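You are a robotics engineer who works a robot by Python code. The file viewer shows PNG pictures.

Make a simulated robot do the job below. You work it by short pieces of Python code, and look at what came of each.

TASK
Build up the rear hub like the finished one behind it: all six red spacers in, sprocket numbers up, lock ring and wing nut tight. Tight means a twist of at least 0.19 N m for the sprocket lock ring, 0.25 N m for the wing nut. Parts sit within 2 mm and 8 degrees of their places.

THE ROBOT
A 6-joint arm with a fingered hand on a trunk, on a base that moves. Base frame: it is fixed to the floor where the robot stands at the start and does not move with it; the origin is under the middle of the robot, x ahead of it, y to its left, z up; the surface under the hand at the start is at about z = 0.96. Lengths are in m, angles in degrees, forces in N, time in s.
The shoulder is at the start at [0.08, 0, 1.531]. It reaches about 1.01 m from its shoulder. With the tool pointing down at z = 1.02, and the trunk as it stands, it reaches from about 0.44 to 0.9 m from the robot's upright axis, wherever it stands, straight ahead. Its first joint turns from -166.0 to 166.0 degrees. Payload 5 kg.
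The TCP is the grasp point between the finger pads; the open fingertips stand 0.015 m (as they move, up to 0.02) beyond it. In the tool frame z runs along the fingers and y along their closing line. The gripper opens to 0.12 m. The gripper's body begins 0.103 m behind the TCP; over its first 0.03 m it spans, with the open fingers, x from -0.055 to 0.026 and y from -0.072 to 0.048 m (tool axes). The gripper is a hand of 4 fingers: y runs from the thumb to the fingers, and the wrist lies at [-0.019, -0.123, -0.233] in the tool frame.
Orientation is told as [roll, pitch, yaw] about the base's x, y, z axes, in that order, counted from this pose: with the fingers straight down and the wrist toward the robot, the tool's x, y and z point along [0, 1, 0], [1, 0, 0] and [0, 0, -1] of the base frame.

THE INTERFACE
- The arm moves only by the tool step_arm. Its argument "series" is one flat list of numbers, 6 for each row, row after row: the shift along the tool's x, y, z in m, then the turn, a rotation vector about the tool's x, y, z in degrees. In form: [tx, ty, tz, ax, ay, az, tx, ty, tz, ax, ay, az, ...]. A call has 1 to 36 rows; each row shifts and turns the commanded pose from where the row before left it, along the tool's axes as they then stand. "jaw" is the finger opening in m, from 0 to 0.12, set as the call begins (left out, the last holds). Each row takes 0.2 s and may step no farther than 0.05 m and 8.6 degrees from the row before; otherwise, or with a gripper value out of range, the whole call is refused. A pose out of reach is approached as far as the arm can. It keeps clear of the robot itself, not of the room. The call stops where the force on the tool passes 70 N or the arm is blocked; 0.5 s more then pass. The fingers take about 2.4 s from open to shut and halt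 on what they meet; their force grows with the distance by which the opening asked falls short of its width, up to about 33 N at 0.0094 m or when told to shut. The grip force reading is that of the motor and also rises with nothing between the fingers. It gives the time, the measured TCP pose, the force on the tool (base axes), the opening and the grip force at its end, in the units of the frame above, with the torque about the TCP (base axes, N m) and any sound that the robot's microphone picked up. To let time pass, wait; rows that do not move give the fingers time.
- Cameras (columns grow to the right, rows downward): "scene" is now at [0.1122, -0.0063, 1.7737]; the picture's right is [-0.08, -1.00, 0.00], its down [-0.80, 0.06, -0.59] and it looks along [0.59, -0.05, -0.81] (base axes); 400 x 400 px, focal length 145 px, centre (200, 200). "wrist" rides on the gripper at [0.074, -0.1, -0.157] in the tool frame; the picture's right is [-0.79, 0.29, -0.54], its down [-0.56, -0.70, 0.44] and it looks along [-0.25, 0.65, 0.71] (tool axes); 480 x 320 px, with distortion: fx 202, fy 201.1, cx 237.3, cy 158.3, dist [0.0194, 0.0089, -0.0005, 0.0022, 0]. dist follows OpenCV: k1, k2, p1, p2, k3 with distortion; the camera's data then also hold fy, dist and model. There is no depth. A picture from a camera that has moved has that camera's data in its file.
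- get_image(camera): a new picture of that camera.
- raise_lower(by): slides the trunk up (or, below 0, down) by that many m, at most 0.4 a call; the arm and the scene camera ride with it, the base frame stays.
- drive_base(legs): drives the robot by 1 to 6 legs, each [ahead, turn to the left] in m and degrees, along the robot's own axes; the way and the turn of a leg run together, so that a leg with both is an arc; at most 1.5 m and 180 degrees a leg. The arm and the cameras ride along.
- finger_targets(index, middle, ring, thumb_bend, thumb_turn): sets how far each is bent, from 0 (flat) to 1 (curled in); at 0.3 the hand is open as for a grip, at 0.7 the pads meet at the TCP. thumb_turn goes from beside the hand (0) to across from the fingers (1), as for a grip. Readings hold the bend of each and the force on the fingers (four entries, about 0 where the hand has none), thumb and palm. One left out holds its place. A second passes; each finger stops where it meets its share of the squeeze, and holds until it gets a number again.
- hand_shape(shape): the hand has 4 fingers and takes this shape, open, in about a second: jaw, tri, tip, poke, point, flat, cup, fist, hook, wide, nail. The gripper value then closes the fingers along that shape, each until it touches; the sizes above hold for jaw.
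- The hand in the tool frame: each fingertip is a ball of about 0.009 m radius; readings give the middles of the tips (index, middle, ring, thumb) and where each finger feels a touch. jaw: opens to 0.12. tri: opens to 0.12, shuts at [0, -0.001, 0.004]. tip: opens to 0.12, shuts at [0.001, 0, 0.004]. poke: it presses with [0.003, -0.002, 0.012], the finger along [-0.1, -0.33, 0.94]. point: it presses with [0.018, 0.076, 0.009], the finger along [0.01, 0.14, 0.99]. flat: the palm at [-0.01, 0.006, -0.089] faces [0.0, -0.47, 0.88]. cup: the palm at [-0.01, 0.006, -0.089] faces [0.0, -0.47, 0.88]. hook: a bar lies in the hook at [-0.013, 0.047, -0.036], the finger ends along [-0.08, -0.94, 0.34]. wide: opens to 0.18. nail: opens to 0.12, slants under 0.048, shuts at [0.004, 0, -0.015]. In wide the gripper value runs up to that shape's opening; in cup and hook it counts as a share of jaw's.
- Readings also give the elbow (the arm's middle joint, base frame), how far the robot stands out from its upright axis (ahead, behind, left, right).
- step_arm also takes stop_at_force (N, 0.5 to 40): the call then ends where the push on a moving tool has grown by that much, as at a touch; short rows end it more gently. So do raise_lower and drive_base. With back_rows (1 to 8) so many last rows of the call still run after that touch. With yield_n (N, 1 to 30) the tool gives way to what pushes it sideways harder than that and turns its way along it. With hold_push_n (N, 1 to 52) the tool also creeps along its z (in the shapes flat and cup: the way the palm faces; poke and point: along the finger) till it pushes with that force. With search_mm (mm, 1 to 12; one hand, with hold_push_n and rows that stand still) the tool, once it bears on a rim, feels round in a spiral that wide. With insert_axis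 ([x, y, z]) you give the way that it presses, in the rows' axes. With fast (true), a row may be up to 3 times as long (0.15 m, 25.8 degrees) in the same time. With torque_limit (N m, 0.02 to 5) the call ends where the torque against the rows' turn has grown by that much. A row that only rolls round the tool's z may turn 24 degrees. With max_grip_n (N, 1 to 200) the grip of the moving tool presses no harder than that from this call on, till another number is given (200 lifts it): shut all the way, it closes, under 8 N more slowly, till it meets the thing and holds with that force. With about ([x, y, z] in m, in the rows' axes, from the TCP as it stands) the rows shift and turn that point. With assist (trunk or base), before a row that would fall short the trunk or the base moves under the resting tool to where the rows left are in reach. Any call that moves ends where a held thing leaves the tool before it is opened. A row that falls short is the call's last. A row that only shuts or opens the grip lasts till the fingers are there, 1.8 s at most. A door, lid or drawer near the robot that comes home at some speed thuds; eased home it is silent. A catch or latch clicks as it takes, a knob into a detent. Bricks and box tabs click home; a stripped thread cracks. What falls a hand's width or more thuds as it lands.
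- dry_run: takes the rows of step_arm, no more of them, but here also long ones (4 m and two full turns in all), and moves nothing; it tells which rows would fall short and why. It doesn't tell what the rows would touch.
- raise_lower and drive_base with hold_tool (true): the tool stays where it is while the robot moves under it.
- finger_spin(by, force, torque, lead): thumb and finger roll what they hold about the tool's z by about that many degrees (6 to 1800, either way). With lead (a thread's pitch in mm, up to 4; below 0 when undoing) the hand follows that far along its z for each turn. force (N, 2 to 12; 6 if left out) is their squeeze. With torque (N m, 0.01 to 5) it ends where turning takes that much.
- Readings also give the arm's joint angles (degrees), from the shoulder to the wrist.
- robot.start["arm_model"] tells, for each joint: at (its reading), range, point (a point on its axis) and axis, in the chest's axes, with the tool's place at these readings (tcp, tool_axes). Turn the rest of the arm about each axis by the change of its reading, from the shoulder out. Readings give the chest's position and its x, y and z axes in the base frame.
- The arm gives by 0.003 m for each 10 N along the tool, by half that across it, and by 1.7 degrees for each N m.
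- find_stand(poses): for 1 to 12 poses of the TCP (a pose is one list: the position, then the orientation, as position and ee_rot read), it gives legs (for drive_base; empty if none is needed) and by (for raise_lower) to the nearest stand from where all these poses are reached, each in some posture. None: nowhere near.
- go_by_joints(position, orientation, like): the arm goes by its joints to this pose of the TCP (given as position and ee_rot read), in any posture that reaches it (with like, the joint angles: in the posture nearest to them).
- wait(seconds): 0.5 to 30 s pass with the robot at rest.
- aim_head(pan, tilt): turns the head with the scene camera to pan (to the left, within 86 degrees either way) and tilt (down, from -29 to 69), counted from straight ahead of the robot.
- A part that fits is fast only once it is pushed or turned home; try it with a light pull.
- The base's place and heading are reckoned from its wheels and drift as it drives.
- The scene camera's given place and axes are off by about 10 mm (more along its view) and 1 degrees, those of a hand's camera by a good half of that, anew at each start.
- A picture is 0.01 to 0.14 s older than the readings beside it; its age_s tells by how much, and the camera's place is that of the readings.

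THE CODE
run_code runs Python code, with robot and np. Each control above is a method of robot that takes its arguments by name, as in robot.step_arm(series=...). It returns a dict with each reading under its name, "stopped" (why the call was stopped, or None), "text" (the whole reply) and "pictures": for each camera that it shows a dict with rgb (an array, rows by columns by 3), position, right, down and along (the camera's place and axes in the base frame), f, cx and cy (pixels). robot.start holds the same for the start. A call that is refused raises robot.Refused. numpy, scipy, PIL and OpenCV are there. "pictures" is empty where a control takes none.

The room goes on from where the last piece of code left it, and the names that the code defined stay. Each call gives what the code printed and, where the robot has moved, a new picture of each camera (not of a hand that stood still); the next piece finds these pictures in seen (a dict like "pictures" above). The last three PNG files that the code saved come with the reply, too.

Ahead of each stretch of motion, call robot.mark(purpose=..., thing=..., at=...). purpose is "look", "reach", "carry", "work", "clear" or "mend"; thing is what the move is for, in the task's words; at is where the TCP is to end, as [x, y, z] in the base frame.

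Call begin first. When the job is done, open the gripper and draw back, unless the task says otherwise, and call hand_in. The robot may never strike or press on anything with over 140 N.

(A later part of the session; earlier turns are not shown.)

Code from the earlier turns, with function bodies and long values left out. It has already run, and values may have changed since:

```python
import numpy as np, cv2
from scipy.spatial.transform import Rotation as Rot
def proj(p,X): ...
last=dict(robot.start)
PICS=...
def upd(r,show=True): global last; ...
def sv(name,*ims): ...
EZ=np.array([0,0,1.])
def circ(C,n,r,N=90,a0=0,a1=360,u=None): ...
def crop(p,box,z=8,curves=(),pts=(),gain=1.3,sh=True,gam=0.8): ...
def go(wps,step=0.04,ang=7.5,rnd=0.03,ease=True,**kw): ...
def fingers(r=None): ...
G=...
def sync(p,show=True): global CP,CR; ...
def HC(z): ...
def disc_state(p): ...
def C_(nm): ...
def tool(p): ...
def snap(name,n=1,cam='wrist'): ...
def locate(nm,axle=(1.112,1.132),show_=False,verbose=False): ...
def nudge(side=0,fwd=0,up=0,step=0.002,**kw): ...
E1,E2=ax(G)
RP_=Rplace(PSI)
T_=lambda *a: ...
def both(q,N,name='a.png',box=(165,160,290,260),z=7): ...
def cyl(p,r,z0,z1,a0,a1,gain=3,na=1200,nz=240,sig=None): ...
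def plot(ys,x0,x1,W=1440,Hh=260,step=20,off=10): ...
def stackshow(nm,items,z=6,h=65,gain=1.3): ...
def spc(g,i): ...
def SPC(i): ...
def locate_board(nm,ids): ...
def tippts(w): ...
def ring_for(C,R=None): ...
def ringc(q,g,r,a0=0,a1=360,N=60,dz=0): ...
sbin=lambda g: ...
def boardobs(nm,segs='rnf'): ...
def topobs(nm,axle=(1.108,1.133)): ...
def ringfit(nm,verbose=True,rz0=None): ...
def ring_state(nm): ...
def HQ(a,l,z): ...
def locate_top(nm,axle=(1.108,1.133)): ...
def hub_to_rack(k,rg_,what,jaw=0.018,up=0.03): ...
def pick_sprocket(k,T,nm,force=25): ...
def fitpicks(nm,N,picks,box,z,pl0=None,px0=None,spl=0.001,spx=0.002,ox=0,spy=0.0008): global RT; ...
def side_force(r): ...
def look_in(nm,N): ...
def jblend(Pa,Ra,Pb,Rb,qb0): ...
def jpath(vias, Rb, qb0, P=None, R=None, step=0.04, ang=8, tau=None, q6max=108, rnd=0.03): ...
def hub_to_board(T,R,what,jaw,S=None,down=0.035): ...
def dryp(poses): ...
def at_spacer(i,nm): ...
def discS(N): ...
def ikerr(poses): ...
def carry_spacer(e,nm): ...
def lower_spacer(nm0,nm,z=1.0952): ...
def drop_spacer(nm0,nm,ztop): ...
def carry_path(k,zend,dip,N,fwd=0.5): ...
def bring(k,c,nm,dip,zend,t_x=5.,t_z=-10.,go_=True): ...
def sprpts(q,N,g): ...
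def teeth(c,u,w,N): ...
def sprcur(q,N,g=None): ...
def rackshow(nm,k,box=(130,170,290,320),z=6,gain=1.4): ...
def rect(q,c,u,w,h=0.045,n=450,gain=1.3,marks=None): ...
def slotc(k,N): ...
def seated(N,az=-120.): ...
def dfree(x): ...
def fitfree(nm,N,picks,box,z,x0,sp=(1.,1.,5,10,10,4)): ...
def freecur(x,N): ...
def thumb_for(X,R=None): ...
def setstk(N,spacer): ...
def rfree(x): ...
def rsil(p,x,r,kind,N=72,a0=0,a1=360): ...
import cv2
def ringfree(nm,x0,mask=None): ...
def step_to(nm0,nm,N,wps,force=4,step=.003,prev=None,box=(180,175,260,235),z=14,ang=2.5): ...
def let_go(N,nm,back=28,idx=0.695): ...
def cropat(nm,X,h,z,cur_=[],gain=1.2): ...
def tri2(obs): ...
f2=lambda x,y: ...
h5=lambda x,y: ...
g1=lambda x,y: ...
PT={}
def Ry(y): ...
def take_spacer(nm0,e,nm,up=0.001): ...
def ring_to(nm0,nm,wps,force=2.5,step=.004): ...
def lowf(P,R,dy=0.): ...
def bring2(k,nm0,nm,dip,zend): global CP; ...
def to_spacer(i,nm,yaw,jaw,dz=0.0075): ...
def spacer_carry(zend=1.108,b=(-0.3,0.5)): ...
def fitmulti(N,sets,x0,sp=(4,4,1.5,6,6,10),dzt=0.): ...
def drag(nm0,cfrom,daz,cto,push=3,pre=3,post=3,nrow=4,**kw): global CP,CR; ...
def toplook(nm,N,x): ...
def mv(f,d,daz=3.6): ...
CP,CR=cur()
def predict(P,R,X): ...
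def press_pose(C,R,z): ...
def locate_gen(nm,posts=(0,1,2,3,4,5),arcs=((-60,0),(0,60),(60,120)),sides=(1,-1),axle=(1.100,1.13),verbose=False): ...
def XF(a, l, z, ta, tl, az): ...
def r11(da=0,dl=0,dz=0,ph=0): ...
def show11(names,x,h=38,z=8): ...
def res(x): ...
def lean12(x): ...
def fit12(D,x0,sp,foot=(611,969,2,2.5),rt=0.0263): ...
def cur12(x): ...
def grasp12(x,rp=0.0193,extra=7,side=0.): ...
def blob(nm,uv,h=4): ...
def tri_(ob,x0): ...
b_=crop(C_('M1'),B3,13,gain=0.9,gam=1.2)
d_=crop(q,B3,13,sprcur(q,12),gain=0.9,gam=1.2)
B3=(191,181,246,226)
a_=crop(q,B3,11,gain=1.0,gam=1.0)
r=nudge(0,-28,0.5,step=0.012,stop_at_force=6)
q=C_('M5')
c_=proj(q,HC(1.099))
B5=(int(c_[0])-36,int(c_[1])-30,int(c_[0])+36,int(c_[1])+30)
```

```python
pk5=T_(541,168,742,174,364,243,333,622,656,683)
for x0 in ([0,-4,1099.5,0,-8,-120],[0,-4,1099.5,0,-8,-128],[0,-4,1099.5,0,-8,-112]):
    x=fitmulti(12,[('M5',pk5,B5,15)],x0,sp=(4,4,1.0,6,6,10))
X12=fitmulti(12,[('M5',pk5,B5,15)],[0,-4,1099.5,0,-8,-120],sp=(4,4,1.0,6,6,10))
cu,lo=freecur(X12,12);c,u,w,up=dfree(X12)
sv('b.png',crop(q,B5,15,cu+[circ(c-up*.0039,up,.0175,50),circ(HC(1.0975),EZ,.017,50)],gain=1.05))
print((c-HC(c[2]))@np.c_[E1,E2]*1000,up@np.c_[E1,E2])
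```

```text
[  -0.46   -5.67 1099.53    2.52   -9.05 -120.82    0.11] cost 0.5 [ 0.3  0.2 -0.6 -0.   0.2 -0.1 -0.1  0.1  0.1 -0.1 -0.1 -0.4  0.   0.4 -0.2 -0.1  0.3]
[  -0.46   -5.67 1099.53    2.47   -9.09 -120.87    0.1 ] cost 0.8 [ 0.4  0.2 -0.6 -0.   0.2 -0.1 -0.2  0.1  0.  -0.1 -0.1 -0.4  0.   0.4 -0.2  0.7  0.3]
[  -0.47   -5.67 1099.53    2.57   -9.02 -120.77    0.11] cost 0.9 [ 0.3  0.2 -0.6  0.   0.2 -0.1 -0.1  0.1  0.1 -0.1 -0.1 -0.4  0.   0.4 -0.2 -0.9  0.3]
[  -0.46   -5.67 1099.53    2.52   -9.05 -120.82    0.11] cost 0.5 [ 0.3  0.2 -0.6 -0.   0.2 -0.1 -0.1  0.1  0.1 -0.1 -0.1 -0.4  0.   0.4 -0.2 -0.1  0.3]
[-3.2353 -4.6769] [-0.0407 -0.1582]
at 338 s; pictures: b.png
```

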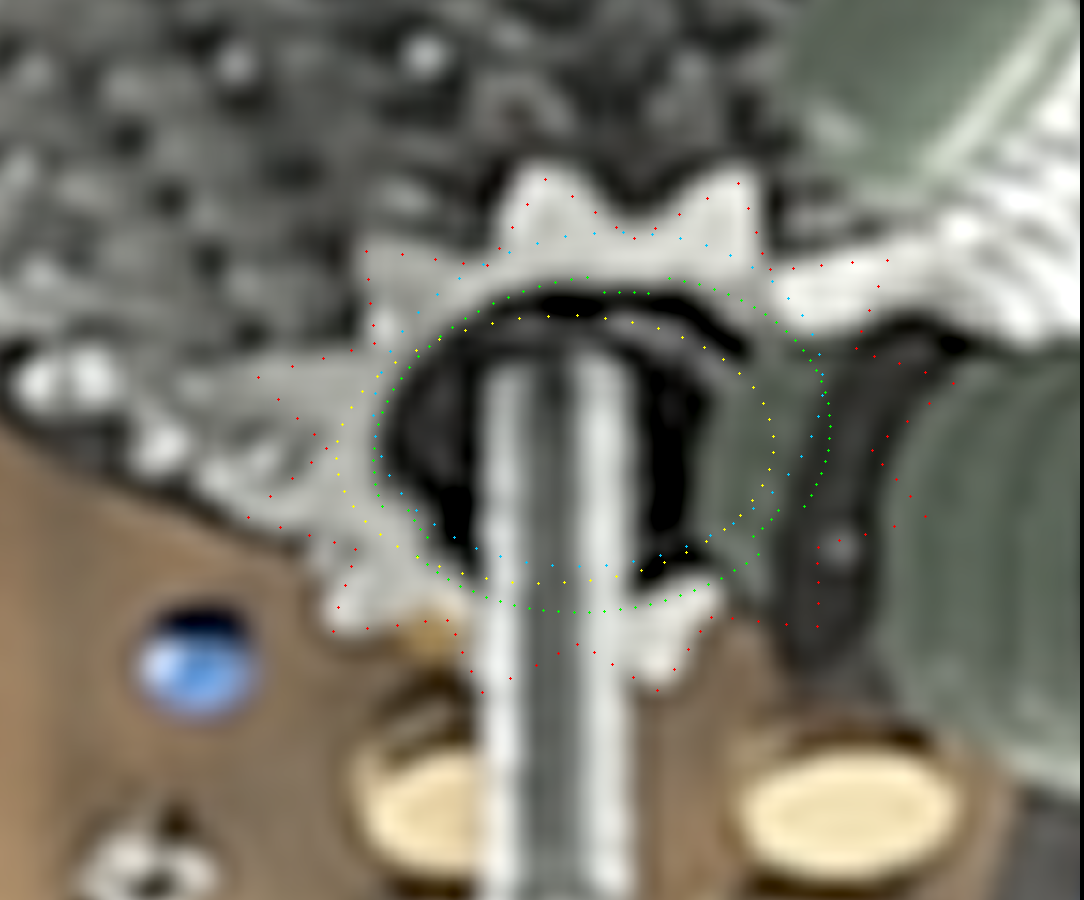

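```python
q=C_('M5');P,R=tool(q)
ti=np.array([0.0061,0.0113,0.0056])
ims=[]
for off in ([0,0,0],[0,.0018,.002]):
    Xi=P+R@(ti+off);print('index side,fwd,z',((Xi-HC(Xi[2]))@RP_[:,[0,2]]*1000).round(1),Xi[2].round(4))
    ims.append(crop(q,(220,170,260,205),15,[circ(Xi,Xi-q['position'],.0085,50)],gain=1.1))
sv('a.png',np.hstack(ims))
print(R.T@RP_[:,0],R.T@RP_[:,2],R.T@EZ)
for d in (0,10,20): print(d,ikerr([(P+RP_[:,2]*d/1000,R)]),lowf(P+RP_[:,2]*d/1000,R,0.0065))
```

```text
index side,fwd,z [  6.7 -51.9] 1.1035
index side,fwd,z [  6.1 -50.6] 1.1012
[ 0.9754 -0.1974 -0.0982] [ 0.0227 -0.353   0.9353] [-0.2193 -0.9146 -0.3398]
0 (np.float64(0.1814689782662302), np.float64(114.99999999999999)) [14.6, 19.0, 23.5, 25.1, 27.1, 32.1]
10 (np.float64(5.1443878435569343e-11), np.float64(114.29398913661859)) [7.0, 11.3, 15.8, 21.2, 22.0, 24.7]
20 (np.float64(4.685091989518838e-13), np.float64(113.52484492220594)) [0.7, 3.7, 8.2, 13.7, 18.5, 19.1]
at 338 s; pictures: a.png
```

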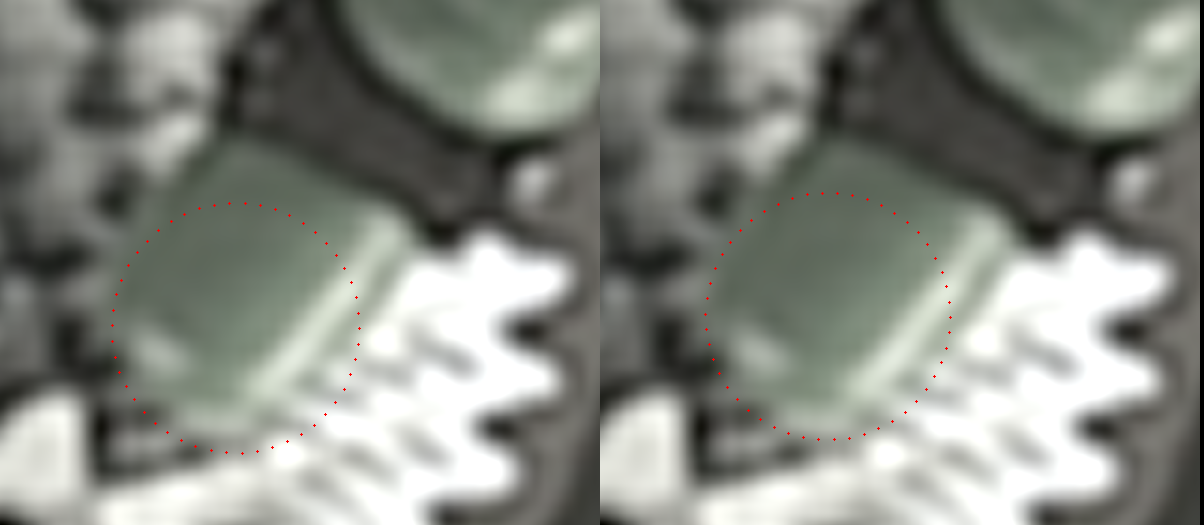

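```python
sync(PICS['M5'])
c,u,w,up=dfree(X12);gap=c+u*0.025;print('gap',((gap-HC(gap[2]))@RP_[:,[0,2]]*1000).round(1),gap[2].round(4))
def idx_at(nm):
    P,R=tool(C_(nm));Xi=P+R@(np.array([0.0061,0.0113,0.0056])+[0,.0014,.0016]);s=(Xi-HC(Xi[2]))@RP_[:,[0,2]]*1000;print('index side,fwd,z',s.round(1),Xi[2].round(4));return s[0],s[1],Xi[2]
s0,f0,z0=idx_at('M5')
robot.mark(purpose='work',thing='12 tooth sprocket',at=list(CP+RP_[:,2]*0.023-RP_[:,0]*0.006))
r=nudge(-0.2-s0,12,-0.5,step=0.005,stop_at_force=2);fingers()
snap('M6',16);locate('M6');s1,f1,z1=idx_at('M6');q=C_('M6')
c_=proj(q,HC(1.099));B6_=(int(c_[0])-32,int(c_[1])-35,int(c_[0])+40,int(c_[1])+25)
sv('a.png',crop(q,B6_,15,freecur(X12,12)[0],gain=1.05))
```

```text
cam-pose minus cmd [ 0.17 -0.29 -2.08] [-0.14 -0.51 -0.06]
gap [ -0.9 -30.4] 1.0956
index side,fwd,z [  6.3 -50.9] 1.1017
t 338.9 cf [0.6272 0.0681 1.1174] rpy [-33.2, 65.5, -167.4] err mm [-0.8 -0.7  0.8] [ 0.   0.7 -0. ] F [0.5, 0.9, 0.0] T [0.0, 0.01, -0.01] w 0.0152 g 0.1 stop: None
   shape: fingers
   bend: [0.68, 1.0, 1.0, 0.65, 1.0]
   finger forces: [0.2, 0.0, 0.0, 0.0, 0.0, 0.1]
   fingertips: [[0.0083, 0.0117, 0.0053], [-0.0108, -0.003, -0.0702], [-0.0348, -0.0052, -0.0772], [-0.0011, -0.0173, 0.0034]]
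   joint angles: [31.6, 21.4, 0.0, 95.9, 38.4, -114.8, 126.2]
M6 pose corr [ 0.47 -0.94 -0.97] [-0.07  0.01  0.1 ]
index side,fwd,z [ -1.6 -38.2] 1.1019
at 339 s; pictures: scene, wrist, a.png
```

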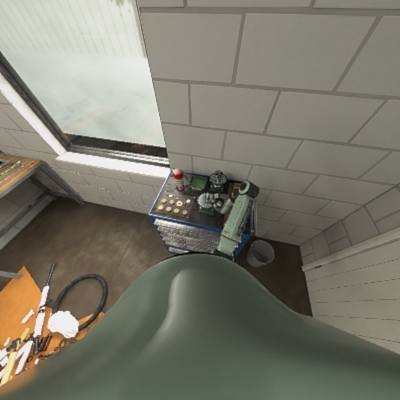

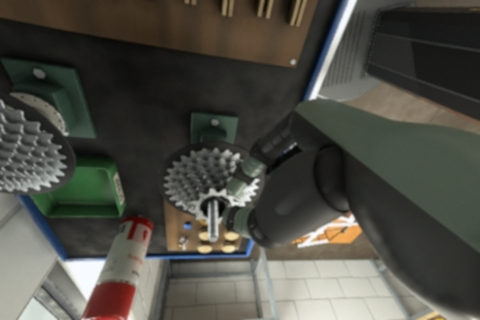

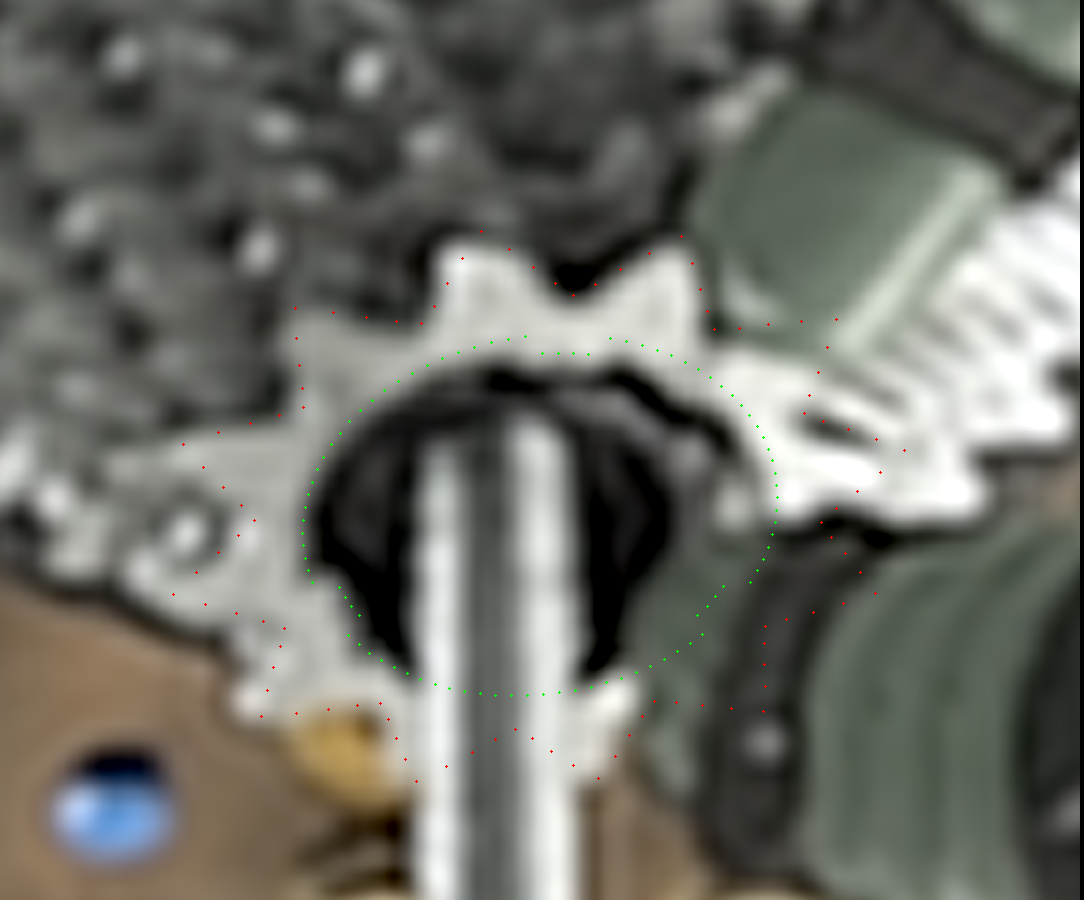

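```python
X12b=fitmulti(12,[('M6',T_(455,247,682,250,288,320,240,706,590,778),B6_,15)],X12,sp=(3,3,0.7,4,4,6))
c,u,w,up=dfree(X12b);P,R=tool(q);Xi=P+R@(np.array(last['fingertips'][0])+[0,.0014,.0016]);print((Xi-HC(Xi[2]))@RP_[:,[0,2]]*1000,Xi[2])
sv('a.png',crop(q,B6_,15,freecur(X12b,12)[0]+[circ(HC(1.0939),EZ,.0172,60),circ(Xi,Xi-q['position'],.008,50)],gain=0.95))
```

```text
[  -0.63   -4.13 1099.71    2.25   -6.77 -121.11    0.16] cost 3.1 [ 1.6 -0.3 -1.   0.3 -0.4 -0.3  1.   0.5 -0.6 -0.3 -0.1  0.5  0.3 -0.1  0.6 -0.   0.4]
[  0.5392 -38.5649] 1.1011370588760545
at 339 s; pictures: a.png
```

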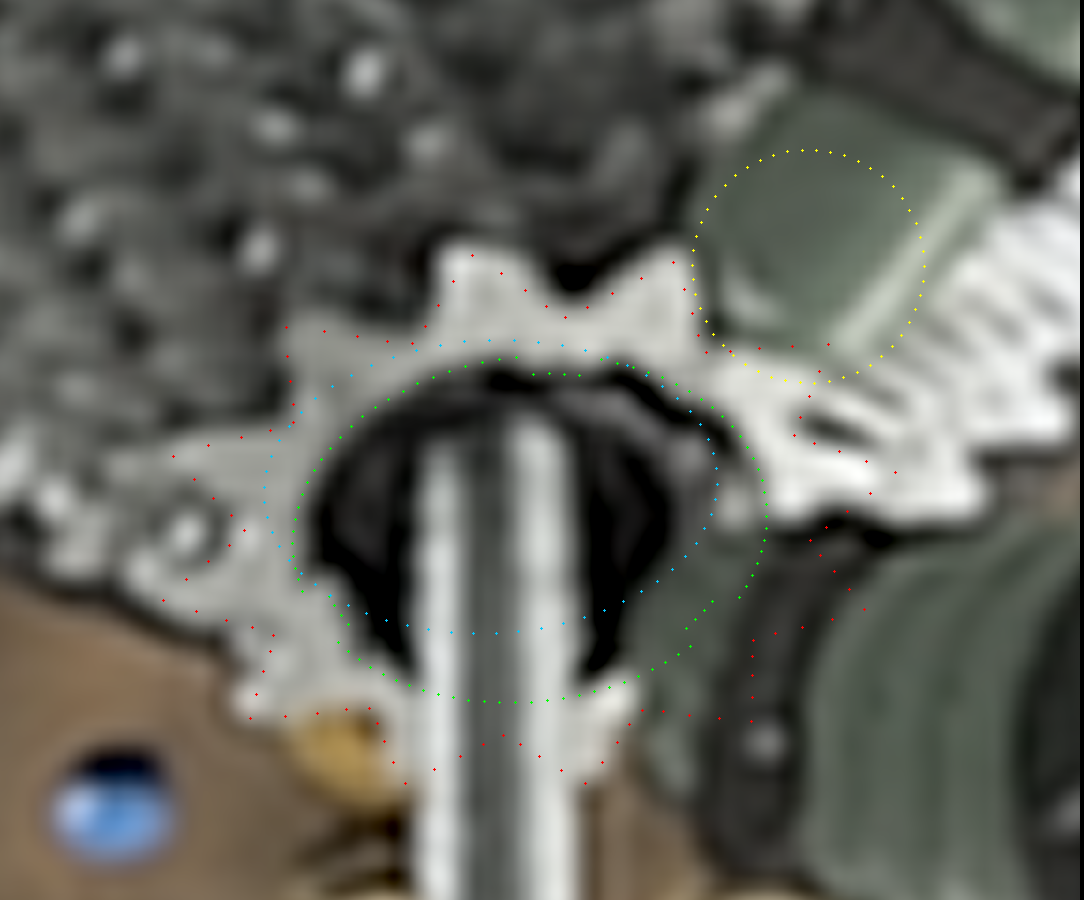

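```python
sync(PICS['M6'])
r=nudge(0.3,6.0,0.3,step=0.0012,stop_at_force=1.5);side_force(r);fingers()
snap('M7',16);locate('M7');s1,f1,z1=idx_at('M7');q=C_('M7')
c_=proj(q,HC(1.099));B7_=(int(c_[0])-32,int(c_[1])-35,int(c_[0])+40,int(c_[1])+25)
sv('a.png',crop(q,B7_,15,[seated(12)[0],circ(HC(1.0987),EZ,.0175,50)],gain=1.0))
```

```text
cam-pose minus cmd [-0.24  1.5   0.72] [-0.12  0.58 -0.07]
t 340.8 cf [0.629  0.0716 1.1178] rpy [-33.2, 65.5, -167.4] err mm [-2.4 -3.3  0.2] [0.1 0.1 0. ] F [-1.4, -0.7, -0.2] T [-0.03, 0.02, -0.04] w 0.0139 g 0.4 stop: stopped in row 6: the force on the tool changed by as much as was asked; the commanded pose now lies on the row's line, as far along as the tool got
force side,fwd,up [-0.42 -1.51 -0.2 ]
   shape: fingers
   bend: [0.69, 1.0, 1.0, 0.65, 1.0]
   finger forces: [1.3, 0.0, 0.1, 0.0, 0.1, 0.0]
   fingertips: [[0.0092, 0.0099, 0.0051], [-0.0108, -0.003, -0.0702], [-0.0348, -0.0052, -0.0772], [-0.0011, -0.0173, 0.0034]]
   touch: [[0.0094, 0.0117, 0.0157], -, -, -]
   joint angles: [31.3, 21.7, 0.0, 95.6, 38.3, -114.6, 126.4]
M7 pose corr [ 1.42 -0.36  0.38] [-0.04 -0.02  0.1 ]
index side,fwd,z [ -0.4 -35.2] 1.1018
at 341 s; pictures: scene, wrist, a.png
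```

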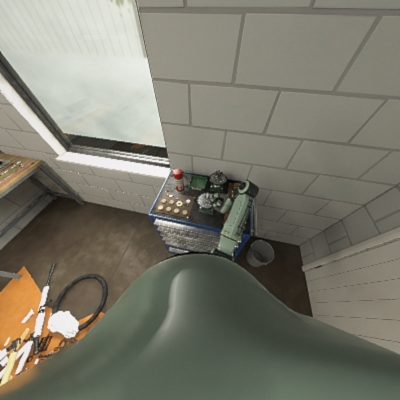

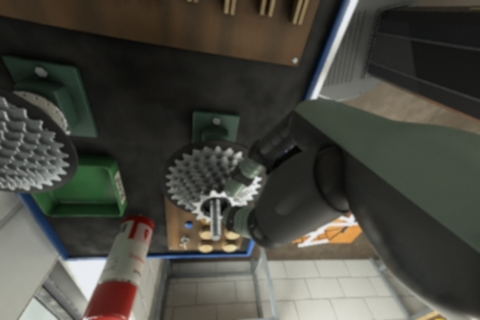

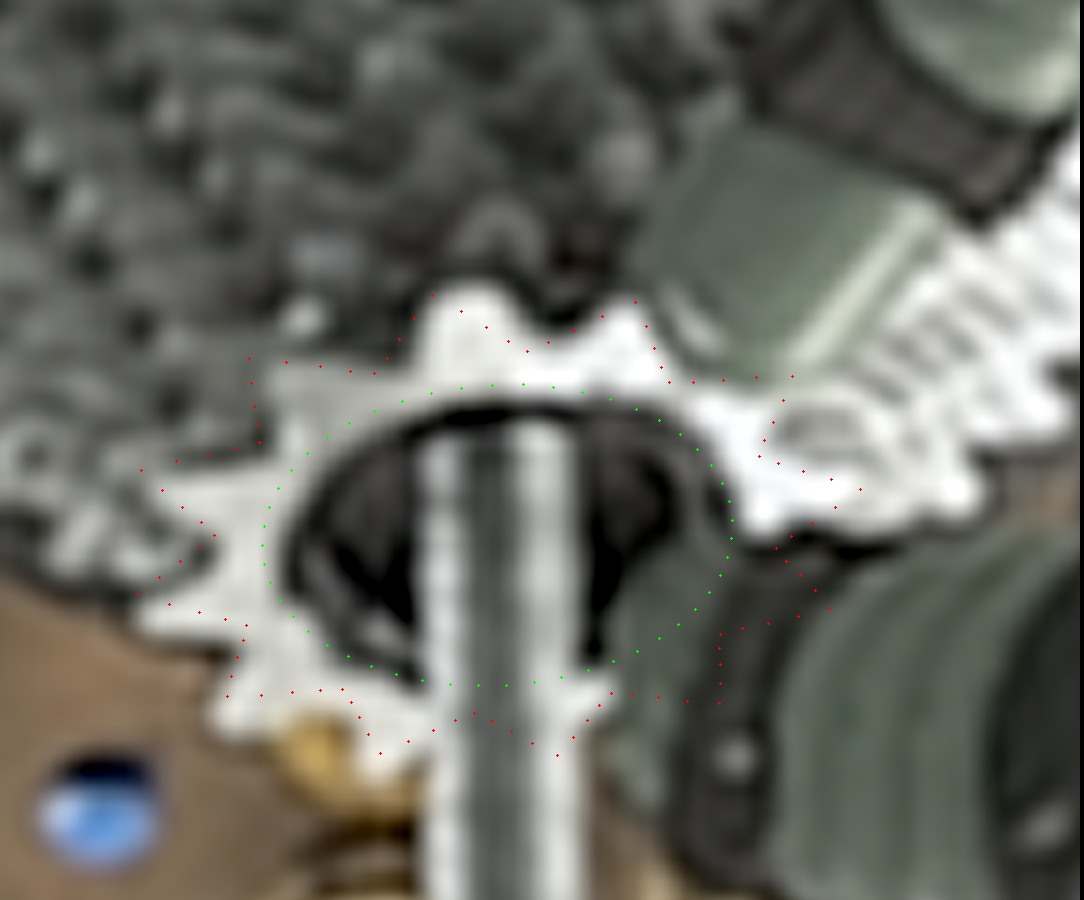

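```python
pk7=T_(272,372,160,485,140,617,218,726,378,782,630,305)
X12c=fitmulti(12,[('M7',pk7,B7_,15)],[0,-0.5,1099.5,0,-6,-120],sp=(3,3,0.7,4,4,6))
c,u,w,up=dfree(X12c)
sv('a.png',crop(q,B7_,15,freecur(X12c,12)[0]+[circ(c-up*.0039,up,.0175,50),circ(HC(1.0975),EZ,.0172,60)],gain=0.95))
sv('b.png',crop(q,B7_,15,gain=0.95))
P,R=tool(q);Xi=P+R@(np.array([0.0094, 0.0117, 0.0157])+[0,.0014,.0016]);print('touch',(Xi-HC(Xi[2]))@RP_[:,[0,2]]*1000,Xi[2])
```

```text
[  -0.75    0.58 1099.41   -0.49   -4.19 -121.74   -0.32] cost 3.0 [-0.8 -0.5 -0.8  0.2  0.2  0.2  0.8 -0.1 -0.4  0.1  1.5  0.  -0.3  0.4 -0.1 -0.1  0.5 -0.3 -0.8]
touch [  1.7735 -25.834 ] 1.097238005919806
at 341 s; pictures: a.png, b.png
```

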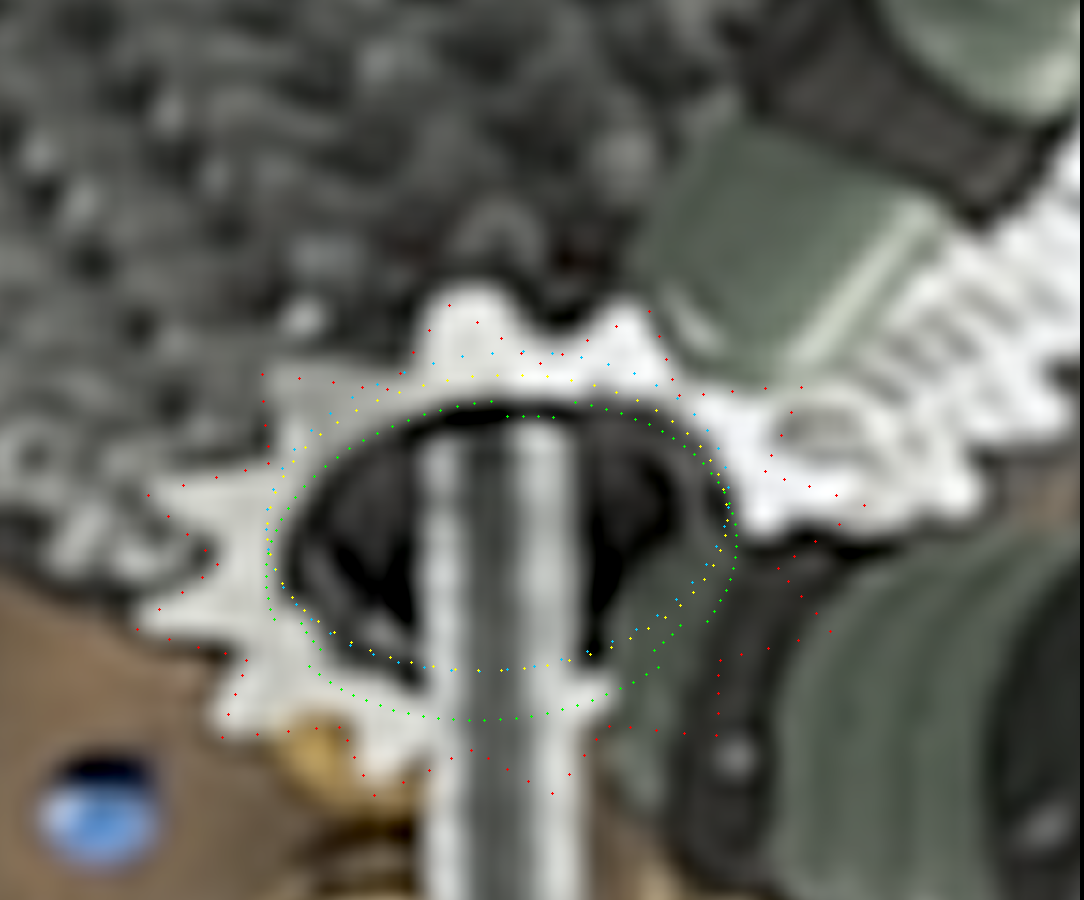

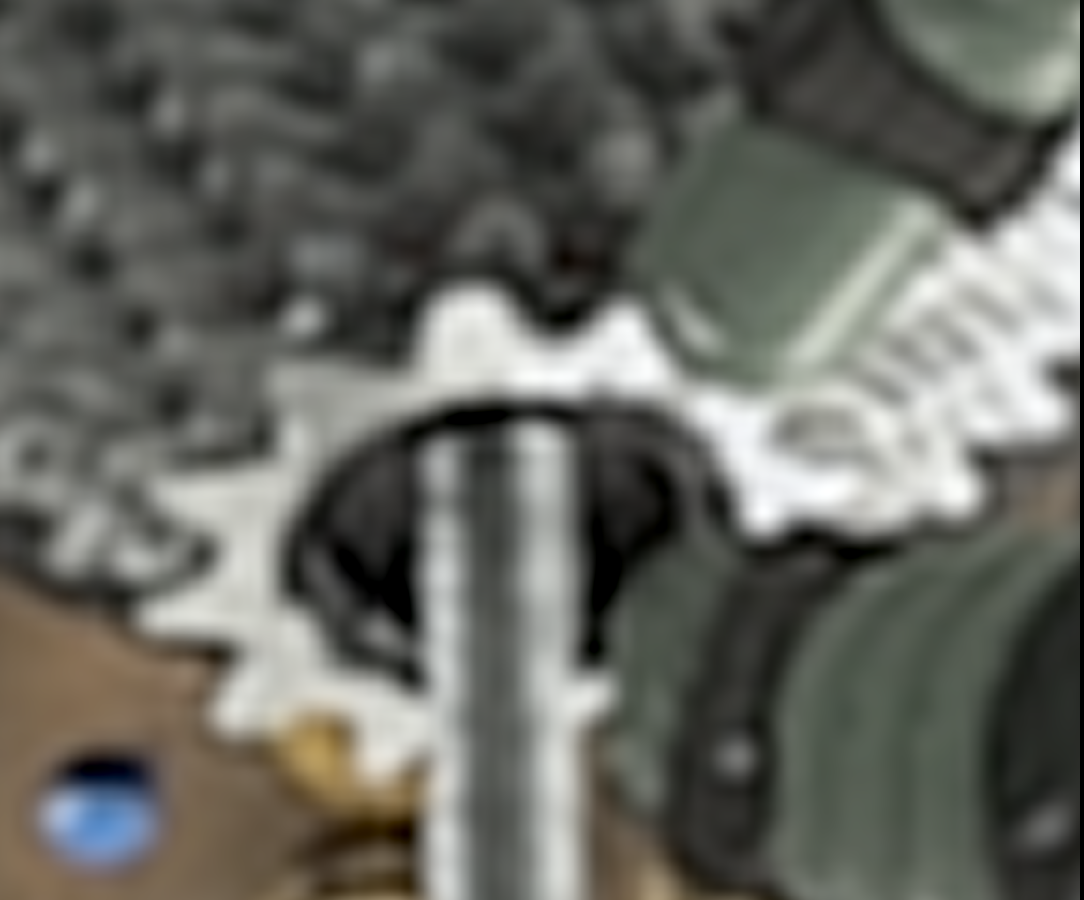

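```python
sync(PICS['M7'])
robot.mark(purpose='clear',thing='12 tooth sprocket',at=list(CP-RP_[:,2]*0.014+EZ*0.02))
Pn,Rn=CP-RP_[:,2]*0.014+EZ*0.022,CR@Rot.from_rotvec([np.radians(7),0,0]).as_matrix()
print(ikerr([(Pn,Rn)]),ikerr([(Pn,CR@Rot.from_rotvec([np.radians(-7),0,0]).as_matrix())]))
r=go([(CP-RP_[:,2]*0.008+EZ*0.003,CR),(Pn,Rn)],step=0.012,rnd=0.004);fingers()
snap('M8',20);locate('M8');q=C_('M8')
c_=proj(q,HC(1.099));B8_=(int(c_[0])-32,int(c_[1])-30,int(c_[0])+36,int(c_[1])+25)
sv('a.png',crop(q,B8_,16,[seated(12)[0],circ(HC(1.0987),EZ,.0175,50),circ(HC(1.137),EZ,.005,20)],gain=1.0))
sv('b.png',crop(q,B8_,16,gain=0.95))
```

```text
cam-pose minus cmd [ 0.73  0.62 -0.53] [-0.06 -0.15 -0.06]
(np.float64(6.650215451038739e-13), np.float64(113.36647601258349)) (np.float64(23.914713040404845), np.float64(114.99999999999999))
t 342.1 cf [0.6229 0.0598 1.1394] rpy [-43.3, 71.1, -178.2] err mm [ 0.2 -0.5  0.1] [-0.2  0.   0.2] F [-0.2, 0.5, 0.3] T [0.0, 0.03, 0.03] w 0.0153 g 0.0 stop: None
   shape: fingers
   bend: [0.68, 1.0, 1.0, 0.65, 1.0]
   finger forces: [0.0, 0.2, 0.0, 0.0, 0.0, 0.0]
   fingertips: [[0.0082, 0.0117, 0.0049], [-0.0108, -0.003, -0.0702], [-0.0348, -0.0052, -0.0772], [-0.0011, -0.0173, 0.0034]]
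   joint angles: [35.1, 19.8, 0.0, 98.5, 45.3, -113.5, 126.6]
M8 pose corr [ 1.41 -0.62 -0.29] [-0.03 -0.07 -0.04]
at 342 s; pictures: scene, wrist, a.png, b.png
```

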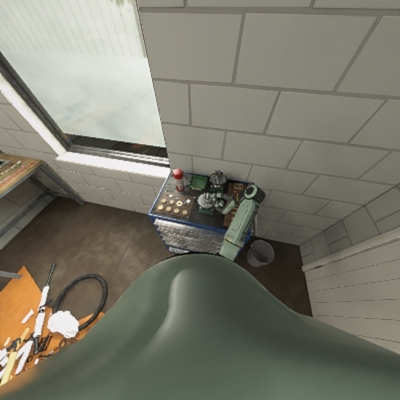

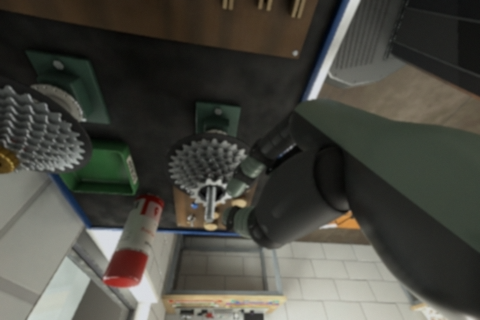

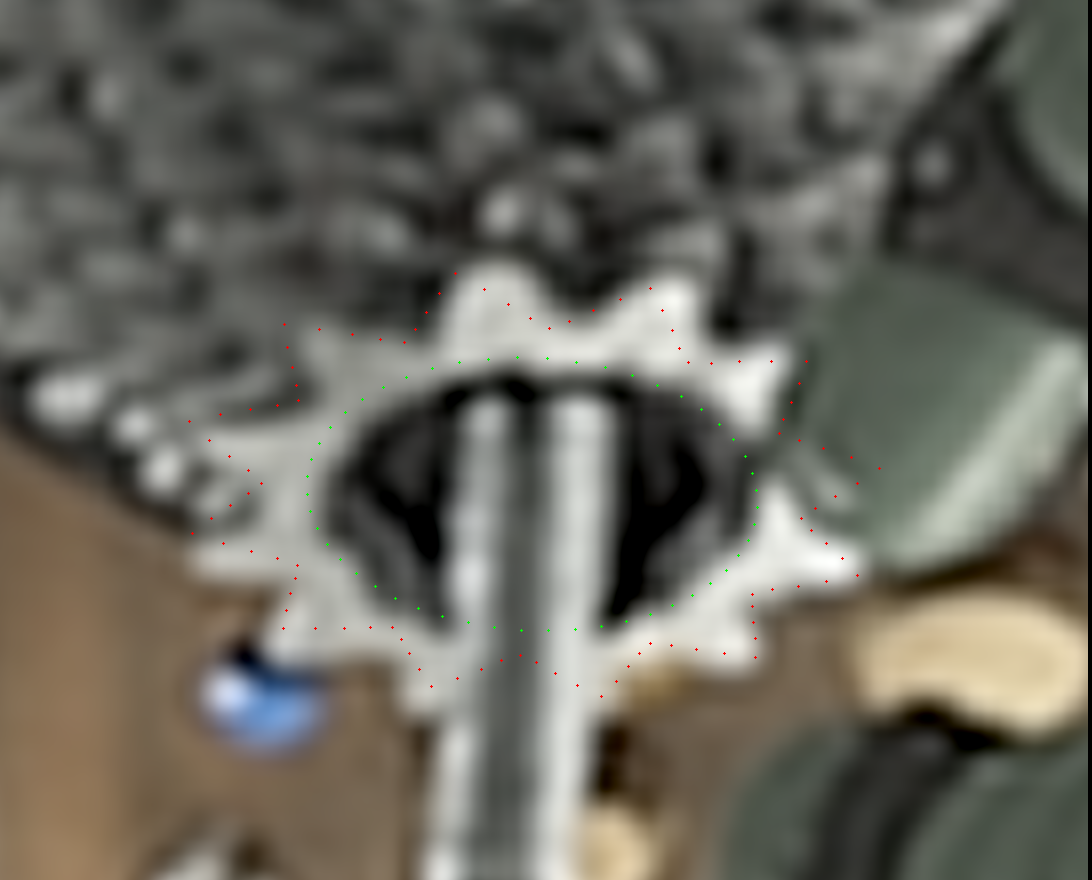

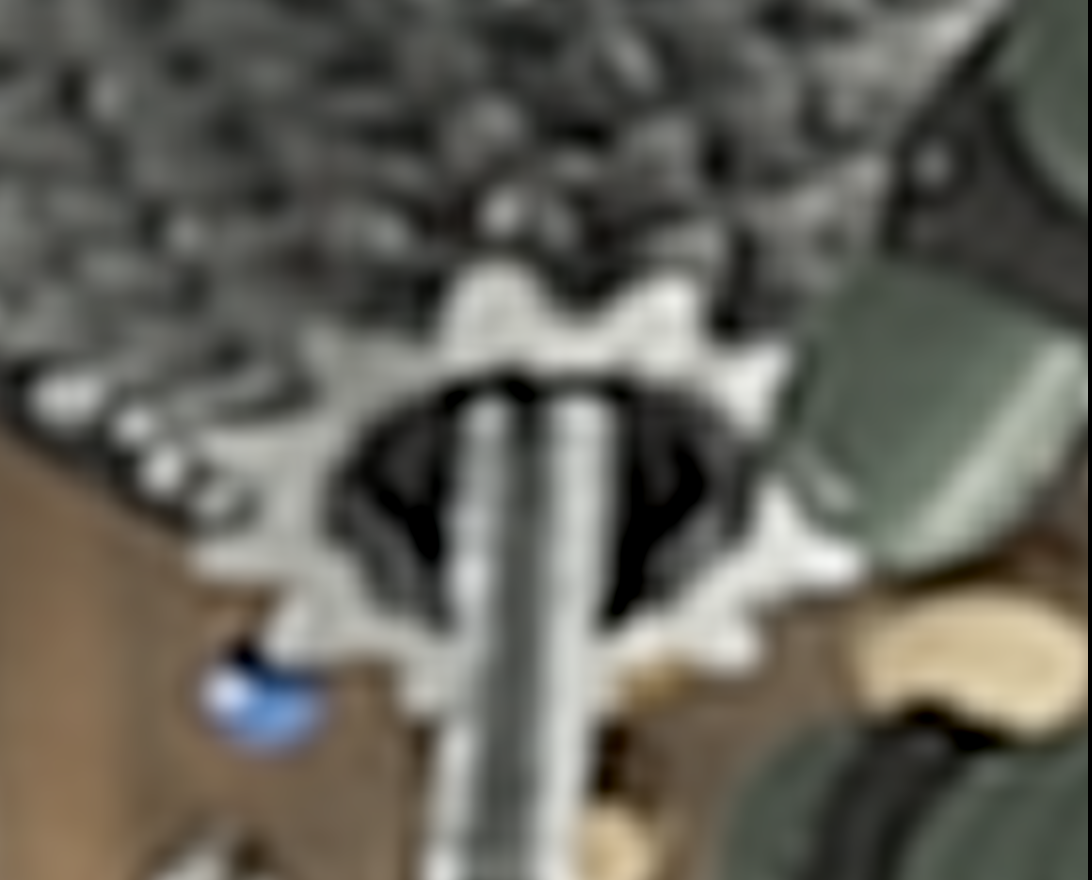

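```python
pk8=T_(200,435,197,565,274,655,413,708,752,660,857,570,790,352,312,340)
X12d=fitmulti(12,[('M8',pk8,B8_,16)],[0,0,1099,0,0,-120],sp=(.4,.4,3,4,4,6))
FH=lambda z:np.array([G['fx'],G['fy'],z])
L=[]
for nm,p in PICS.items():
    if p.get('rgb') is not None and p['rgb'].shape[1]==480:
        qq=C_(nm);uv=proj(qq,FH(1.12));d=np.linalg.norm(qq['position']-FH(1.12))
        if 25<uv[0]<455 and 25<uv[1]<295: L.append((round(d,3),nm,uv.round(0),round(qq['position'][2],3)))
L.sort(key=lambda t:t[0]);print(L[:14])
L2_=[]
for nm,p in PICS.items():
    if p.get('rgb') is not None and p['rgb'].shape[1]==480:
        qq=C_(nm);uv=proj(qq,PT['ring'] if 'ring' in PT else list(PT.values())[0]);d=np.linalg.norm(qq['position']-list(PT.values())[0])
        if 25<uv[0]<455 and 25<uv[1]<295: L2_.append((round(d,3),nm,uv.round(0),round(qq['position'][2],3)))
L2_.sort(key=lambda t:t[0]);print(L2_[:20]);print(PT)
```

```text
[  -0.23   -0.08 1099.45   -2.7    -4.33 -121.82   -0.29] cost 6.0 [-0.6  0.7 -0.6 -0.7  0.3 -0.1  1.  -0.  -0.6  0.1 -0.6  0.1  1.9  0.1 -1.4 -0.4 -0.6 -0.2  0.2 -0.7 -1.1 -0.3 -0.7]
[(np.float64(0.16), 'C2', array([53., 54.]), np.float64(1.229)), (np.float64(0.188), 'F6', array([101.,  45.]), np.float64(1.239)), (np.float64(0.192), 'C1', array([ 58., 106.]), np.float64(1.273)), (np.float64(0.203), 'A4', array([ 33., 147.]), np.float64(1.297)), (np.float64(0.251), 'E1', array([156.,  26.]), np.float64(1.25)), (np.float64(0.296), 'F8', array([131., 136.]), np.float64(1.377)), (np.float64(0.312), 'C8', array([ 35., 137.]), np.float64(1.253)), (np.float64(0.316), 'C9', array([ 40., 139.]), np.float64(1.235)), (np.float64(0.316), 'C10', array([ 39., 140.]), np.float64(1.234)), (np.float64(0.316), 'C11', array([ 38., 139.]), np.float64(1.234)), (np.float64(0.317), 'C7',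 array([ 40., 140.]), np.float64(1.257)), (np.float64(0.325), 'C5', array([ 43., 143.]), np.float64(1.213)), (np.float64(0.326), 'C6', array([ 43., 143.]), np.float64(1.213)), (np.float64(0.333), 'A1', array([196., 147.]), np.float64(1.381))]
[(np.float64(0.199), 'I1', array([192., 163.]), np.float64(1.141)), (np.float64(0.213), 'F1', array([116., 104.]), np.float64(1.142)), (np.float64(0.213), 'F2', array([116., 105.]), np.float64(1.142)), (np.float64(0.23), 'I1a', array([179., 179.]), np.float64(1.178)), (np.float64(0.233), 'G1', array([180., 109.]), np.float64(1.143)), (np.float64(0.234), 'J2', array([237., 154.]), np.float64(1.143)), (np.float64(0.237), 'J1', array([237., 156.]), np.float64(1.146)), (np.float64(0.262), 'H1', array([224., 112.]), np.float64(1.142)), (np.float64(0.262), 'J1a', array([220., 164.]), np.float64(1.18)), (np.float64(0.276), 'D2', array([166.,  61.]), np.float64(1.142)), (np.float64(0.276), 'D3', array([166.,  62.]), np.float64(1.142)), (np.float64(0.313), 'D1', array([157.,  90.]), np.float64(1.194)), (np.float64(0.49), 'L1', array([248., 123.]), np.float64(1.268)), (np.float64(0.492), 'K9', array([245., 123.]), np.float64(1.276)), (np.float64(0.497), 'K7', array([241., 125.]), np.float64(1.287)), (np.float64(0.497), 'K8', array([241., 124.]), np.float64(1.286)), (np.float64(0.522), 'G18', array([194., 266.]), np.float64(1.254)), (np.float64(0.524), 'G13', array([200., 257.]), np.float64(1.253)), (np.float64(0.525), 'J14', array([200., 252.]), np.float64(1.247)), (np.float64(0.526), 'G14', array([199., 258.]), np.float64(1.253))]
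{'nut': array([0.7784, 0.1507, 0.9771]), 'wingR': array([0.7732, 0.1258, 0.9848]), 'wingL': array([0.7863, 0.1749, 0.9828]), 'cap': array([0.7549, 0.0998, 0.975 ]), 'lock': array([0.7027, 0.0841, 0.9787]), 'sleeve': array([0.6951, 0.0417, 0.9887]), 'washer': array([0.7272, 0.0211, 0.9683]), 'peg2': array([0.7478, 0.0272, 0.9704]), 'peg3': array([0.7949, 0.176 , 0.972 ])}
at 342 s; pictures: none, as the robot has not moved
```

```python
ims=[cropat(n,FH(1.125),h,600/(2*h),gain=1.15) for n,h in (('C2',50),('F6',40),('C1',40),('E1',25))]
ims=[cv2.resize(i,(600,600)) for i in ims]
sv('a.png',np.vstack([np.hstack(ims[:2]),np.hstack(ims[2:])]))
ims=[cropat(n,PT['lock'],h,600/(2*h),gain=1.15) for n,h in (('I1',40),('F1',40),('G1',30),('J2',30))]
ims=[cv2.resize(i,(600,600)) for i in ims]
sv('b.png',np.vstack([np.hstack(ims[:2]),np.hstack(ims[2:])]))
sv('c.png',cropat('L7',FH(1.11),45,11,gain=1.4))
```

```text
at 342 s; pictures: a.png, b.png, c.png
```

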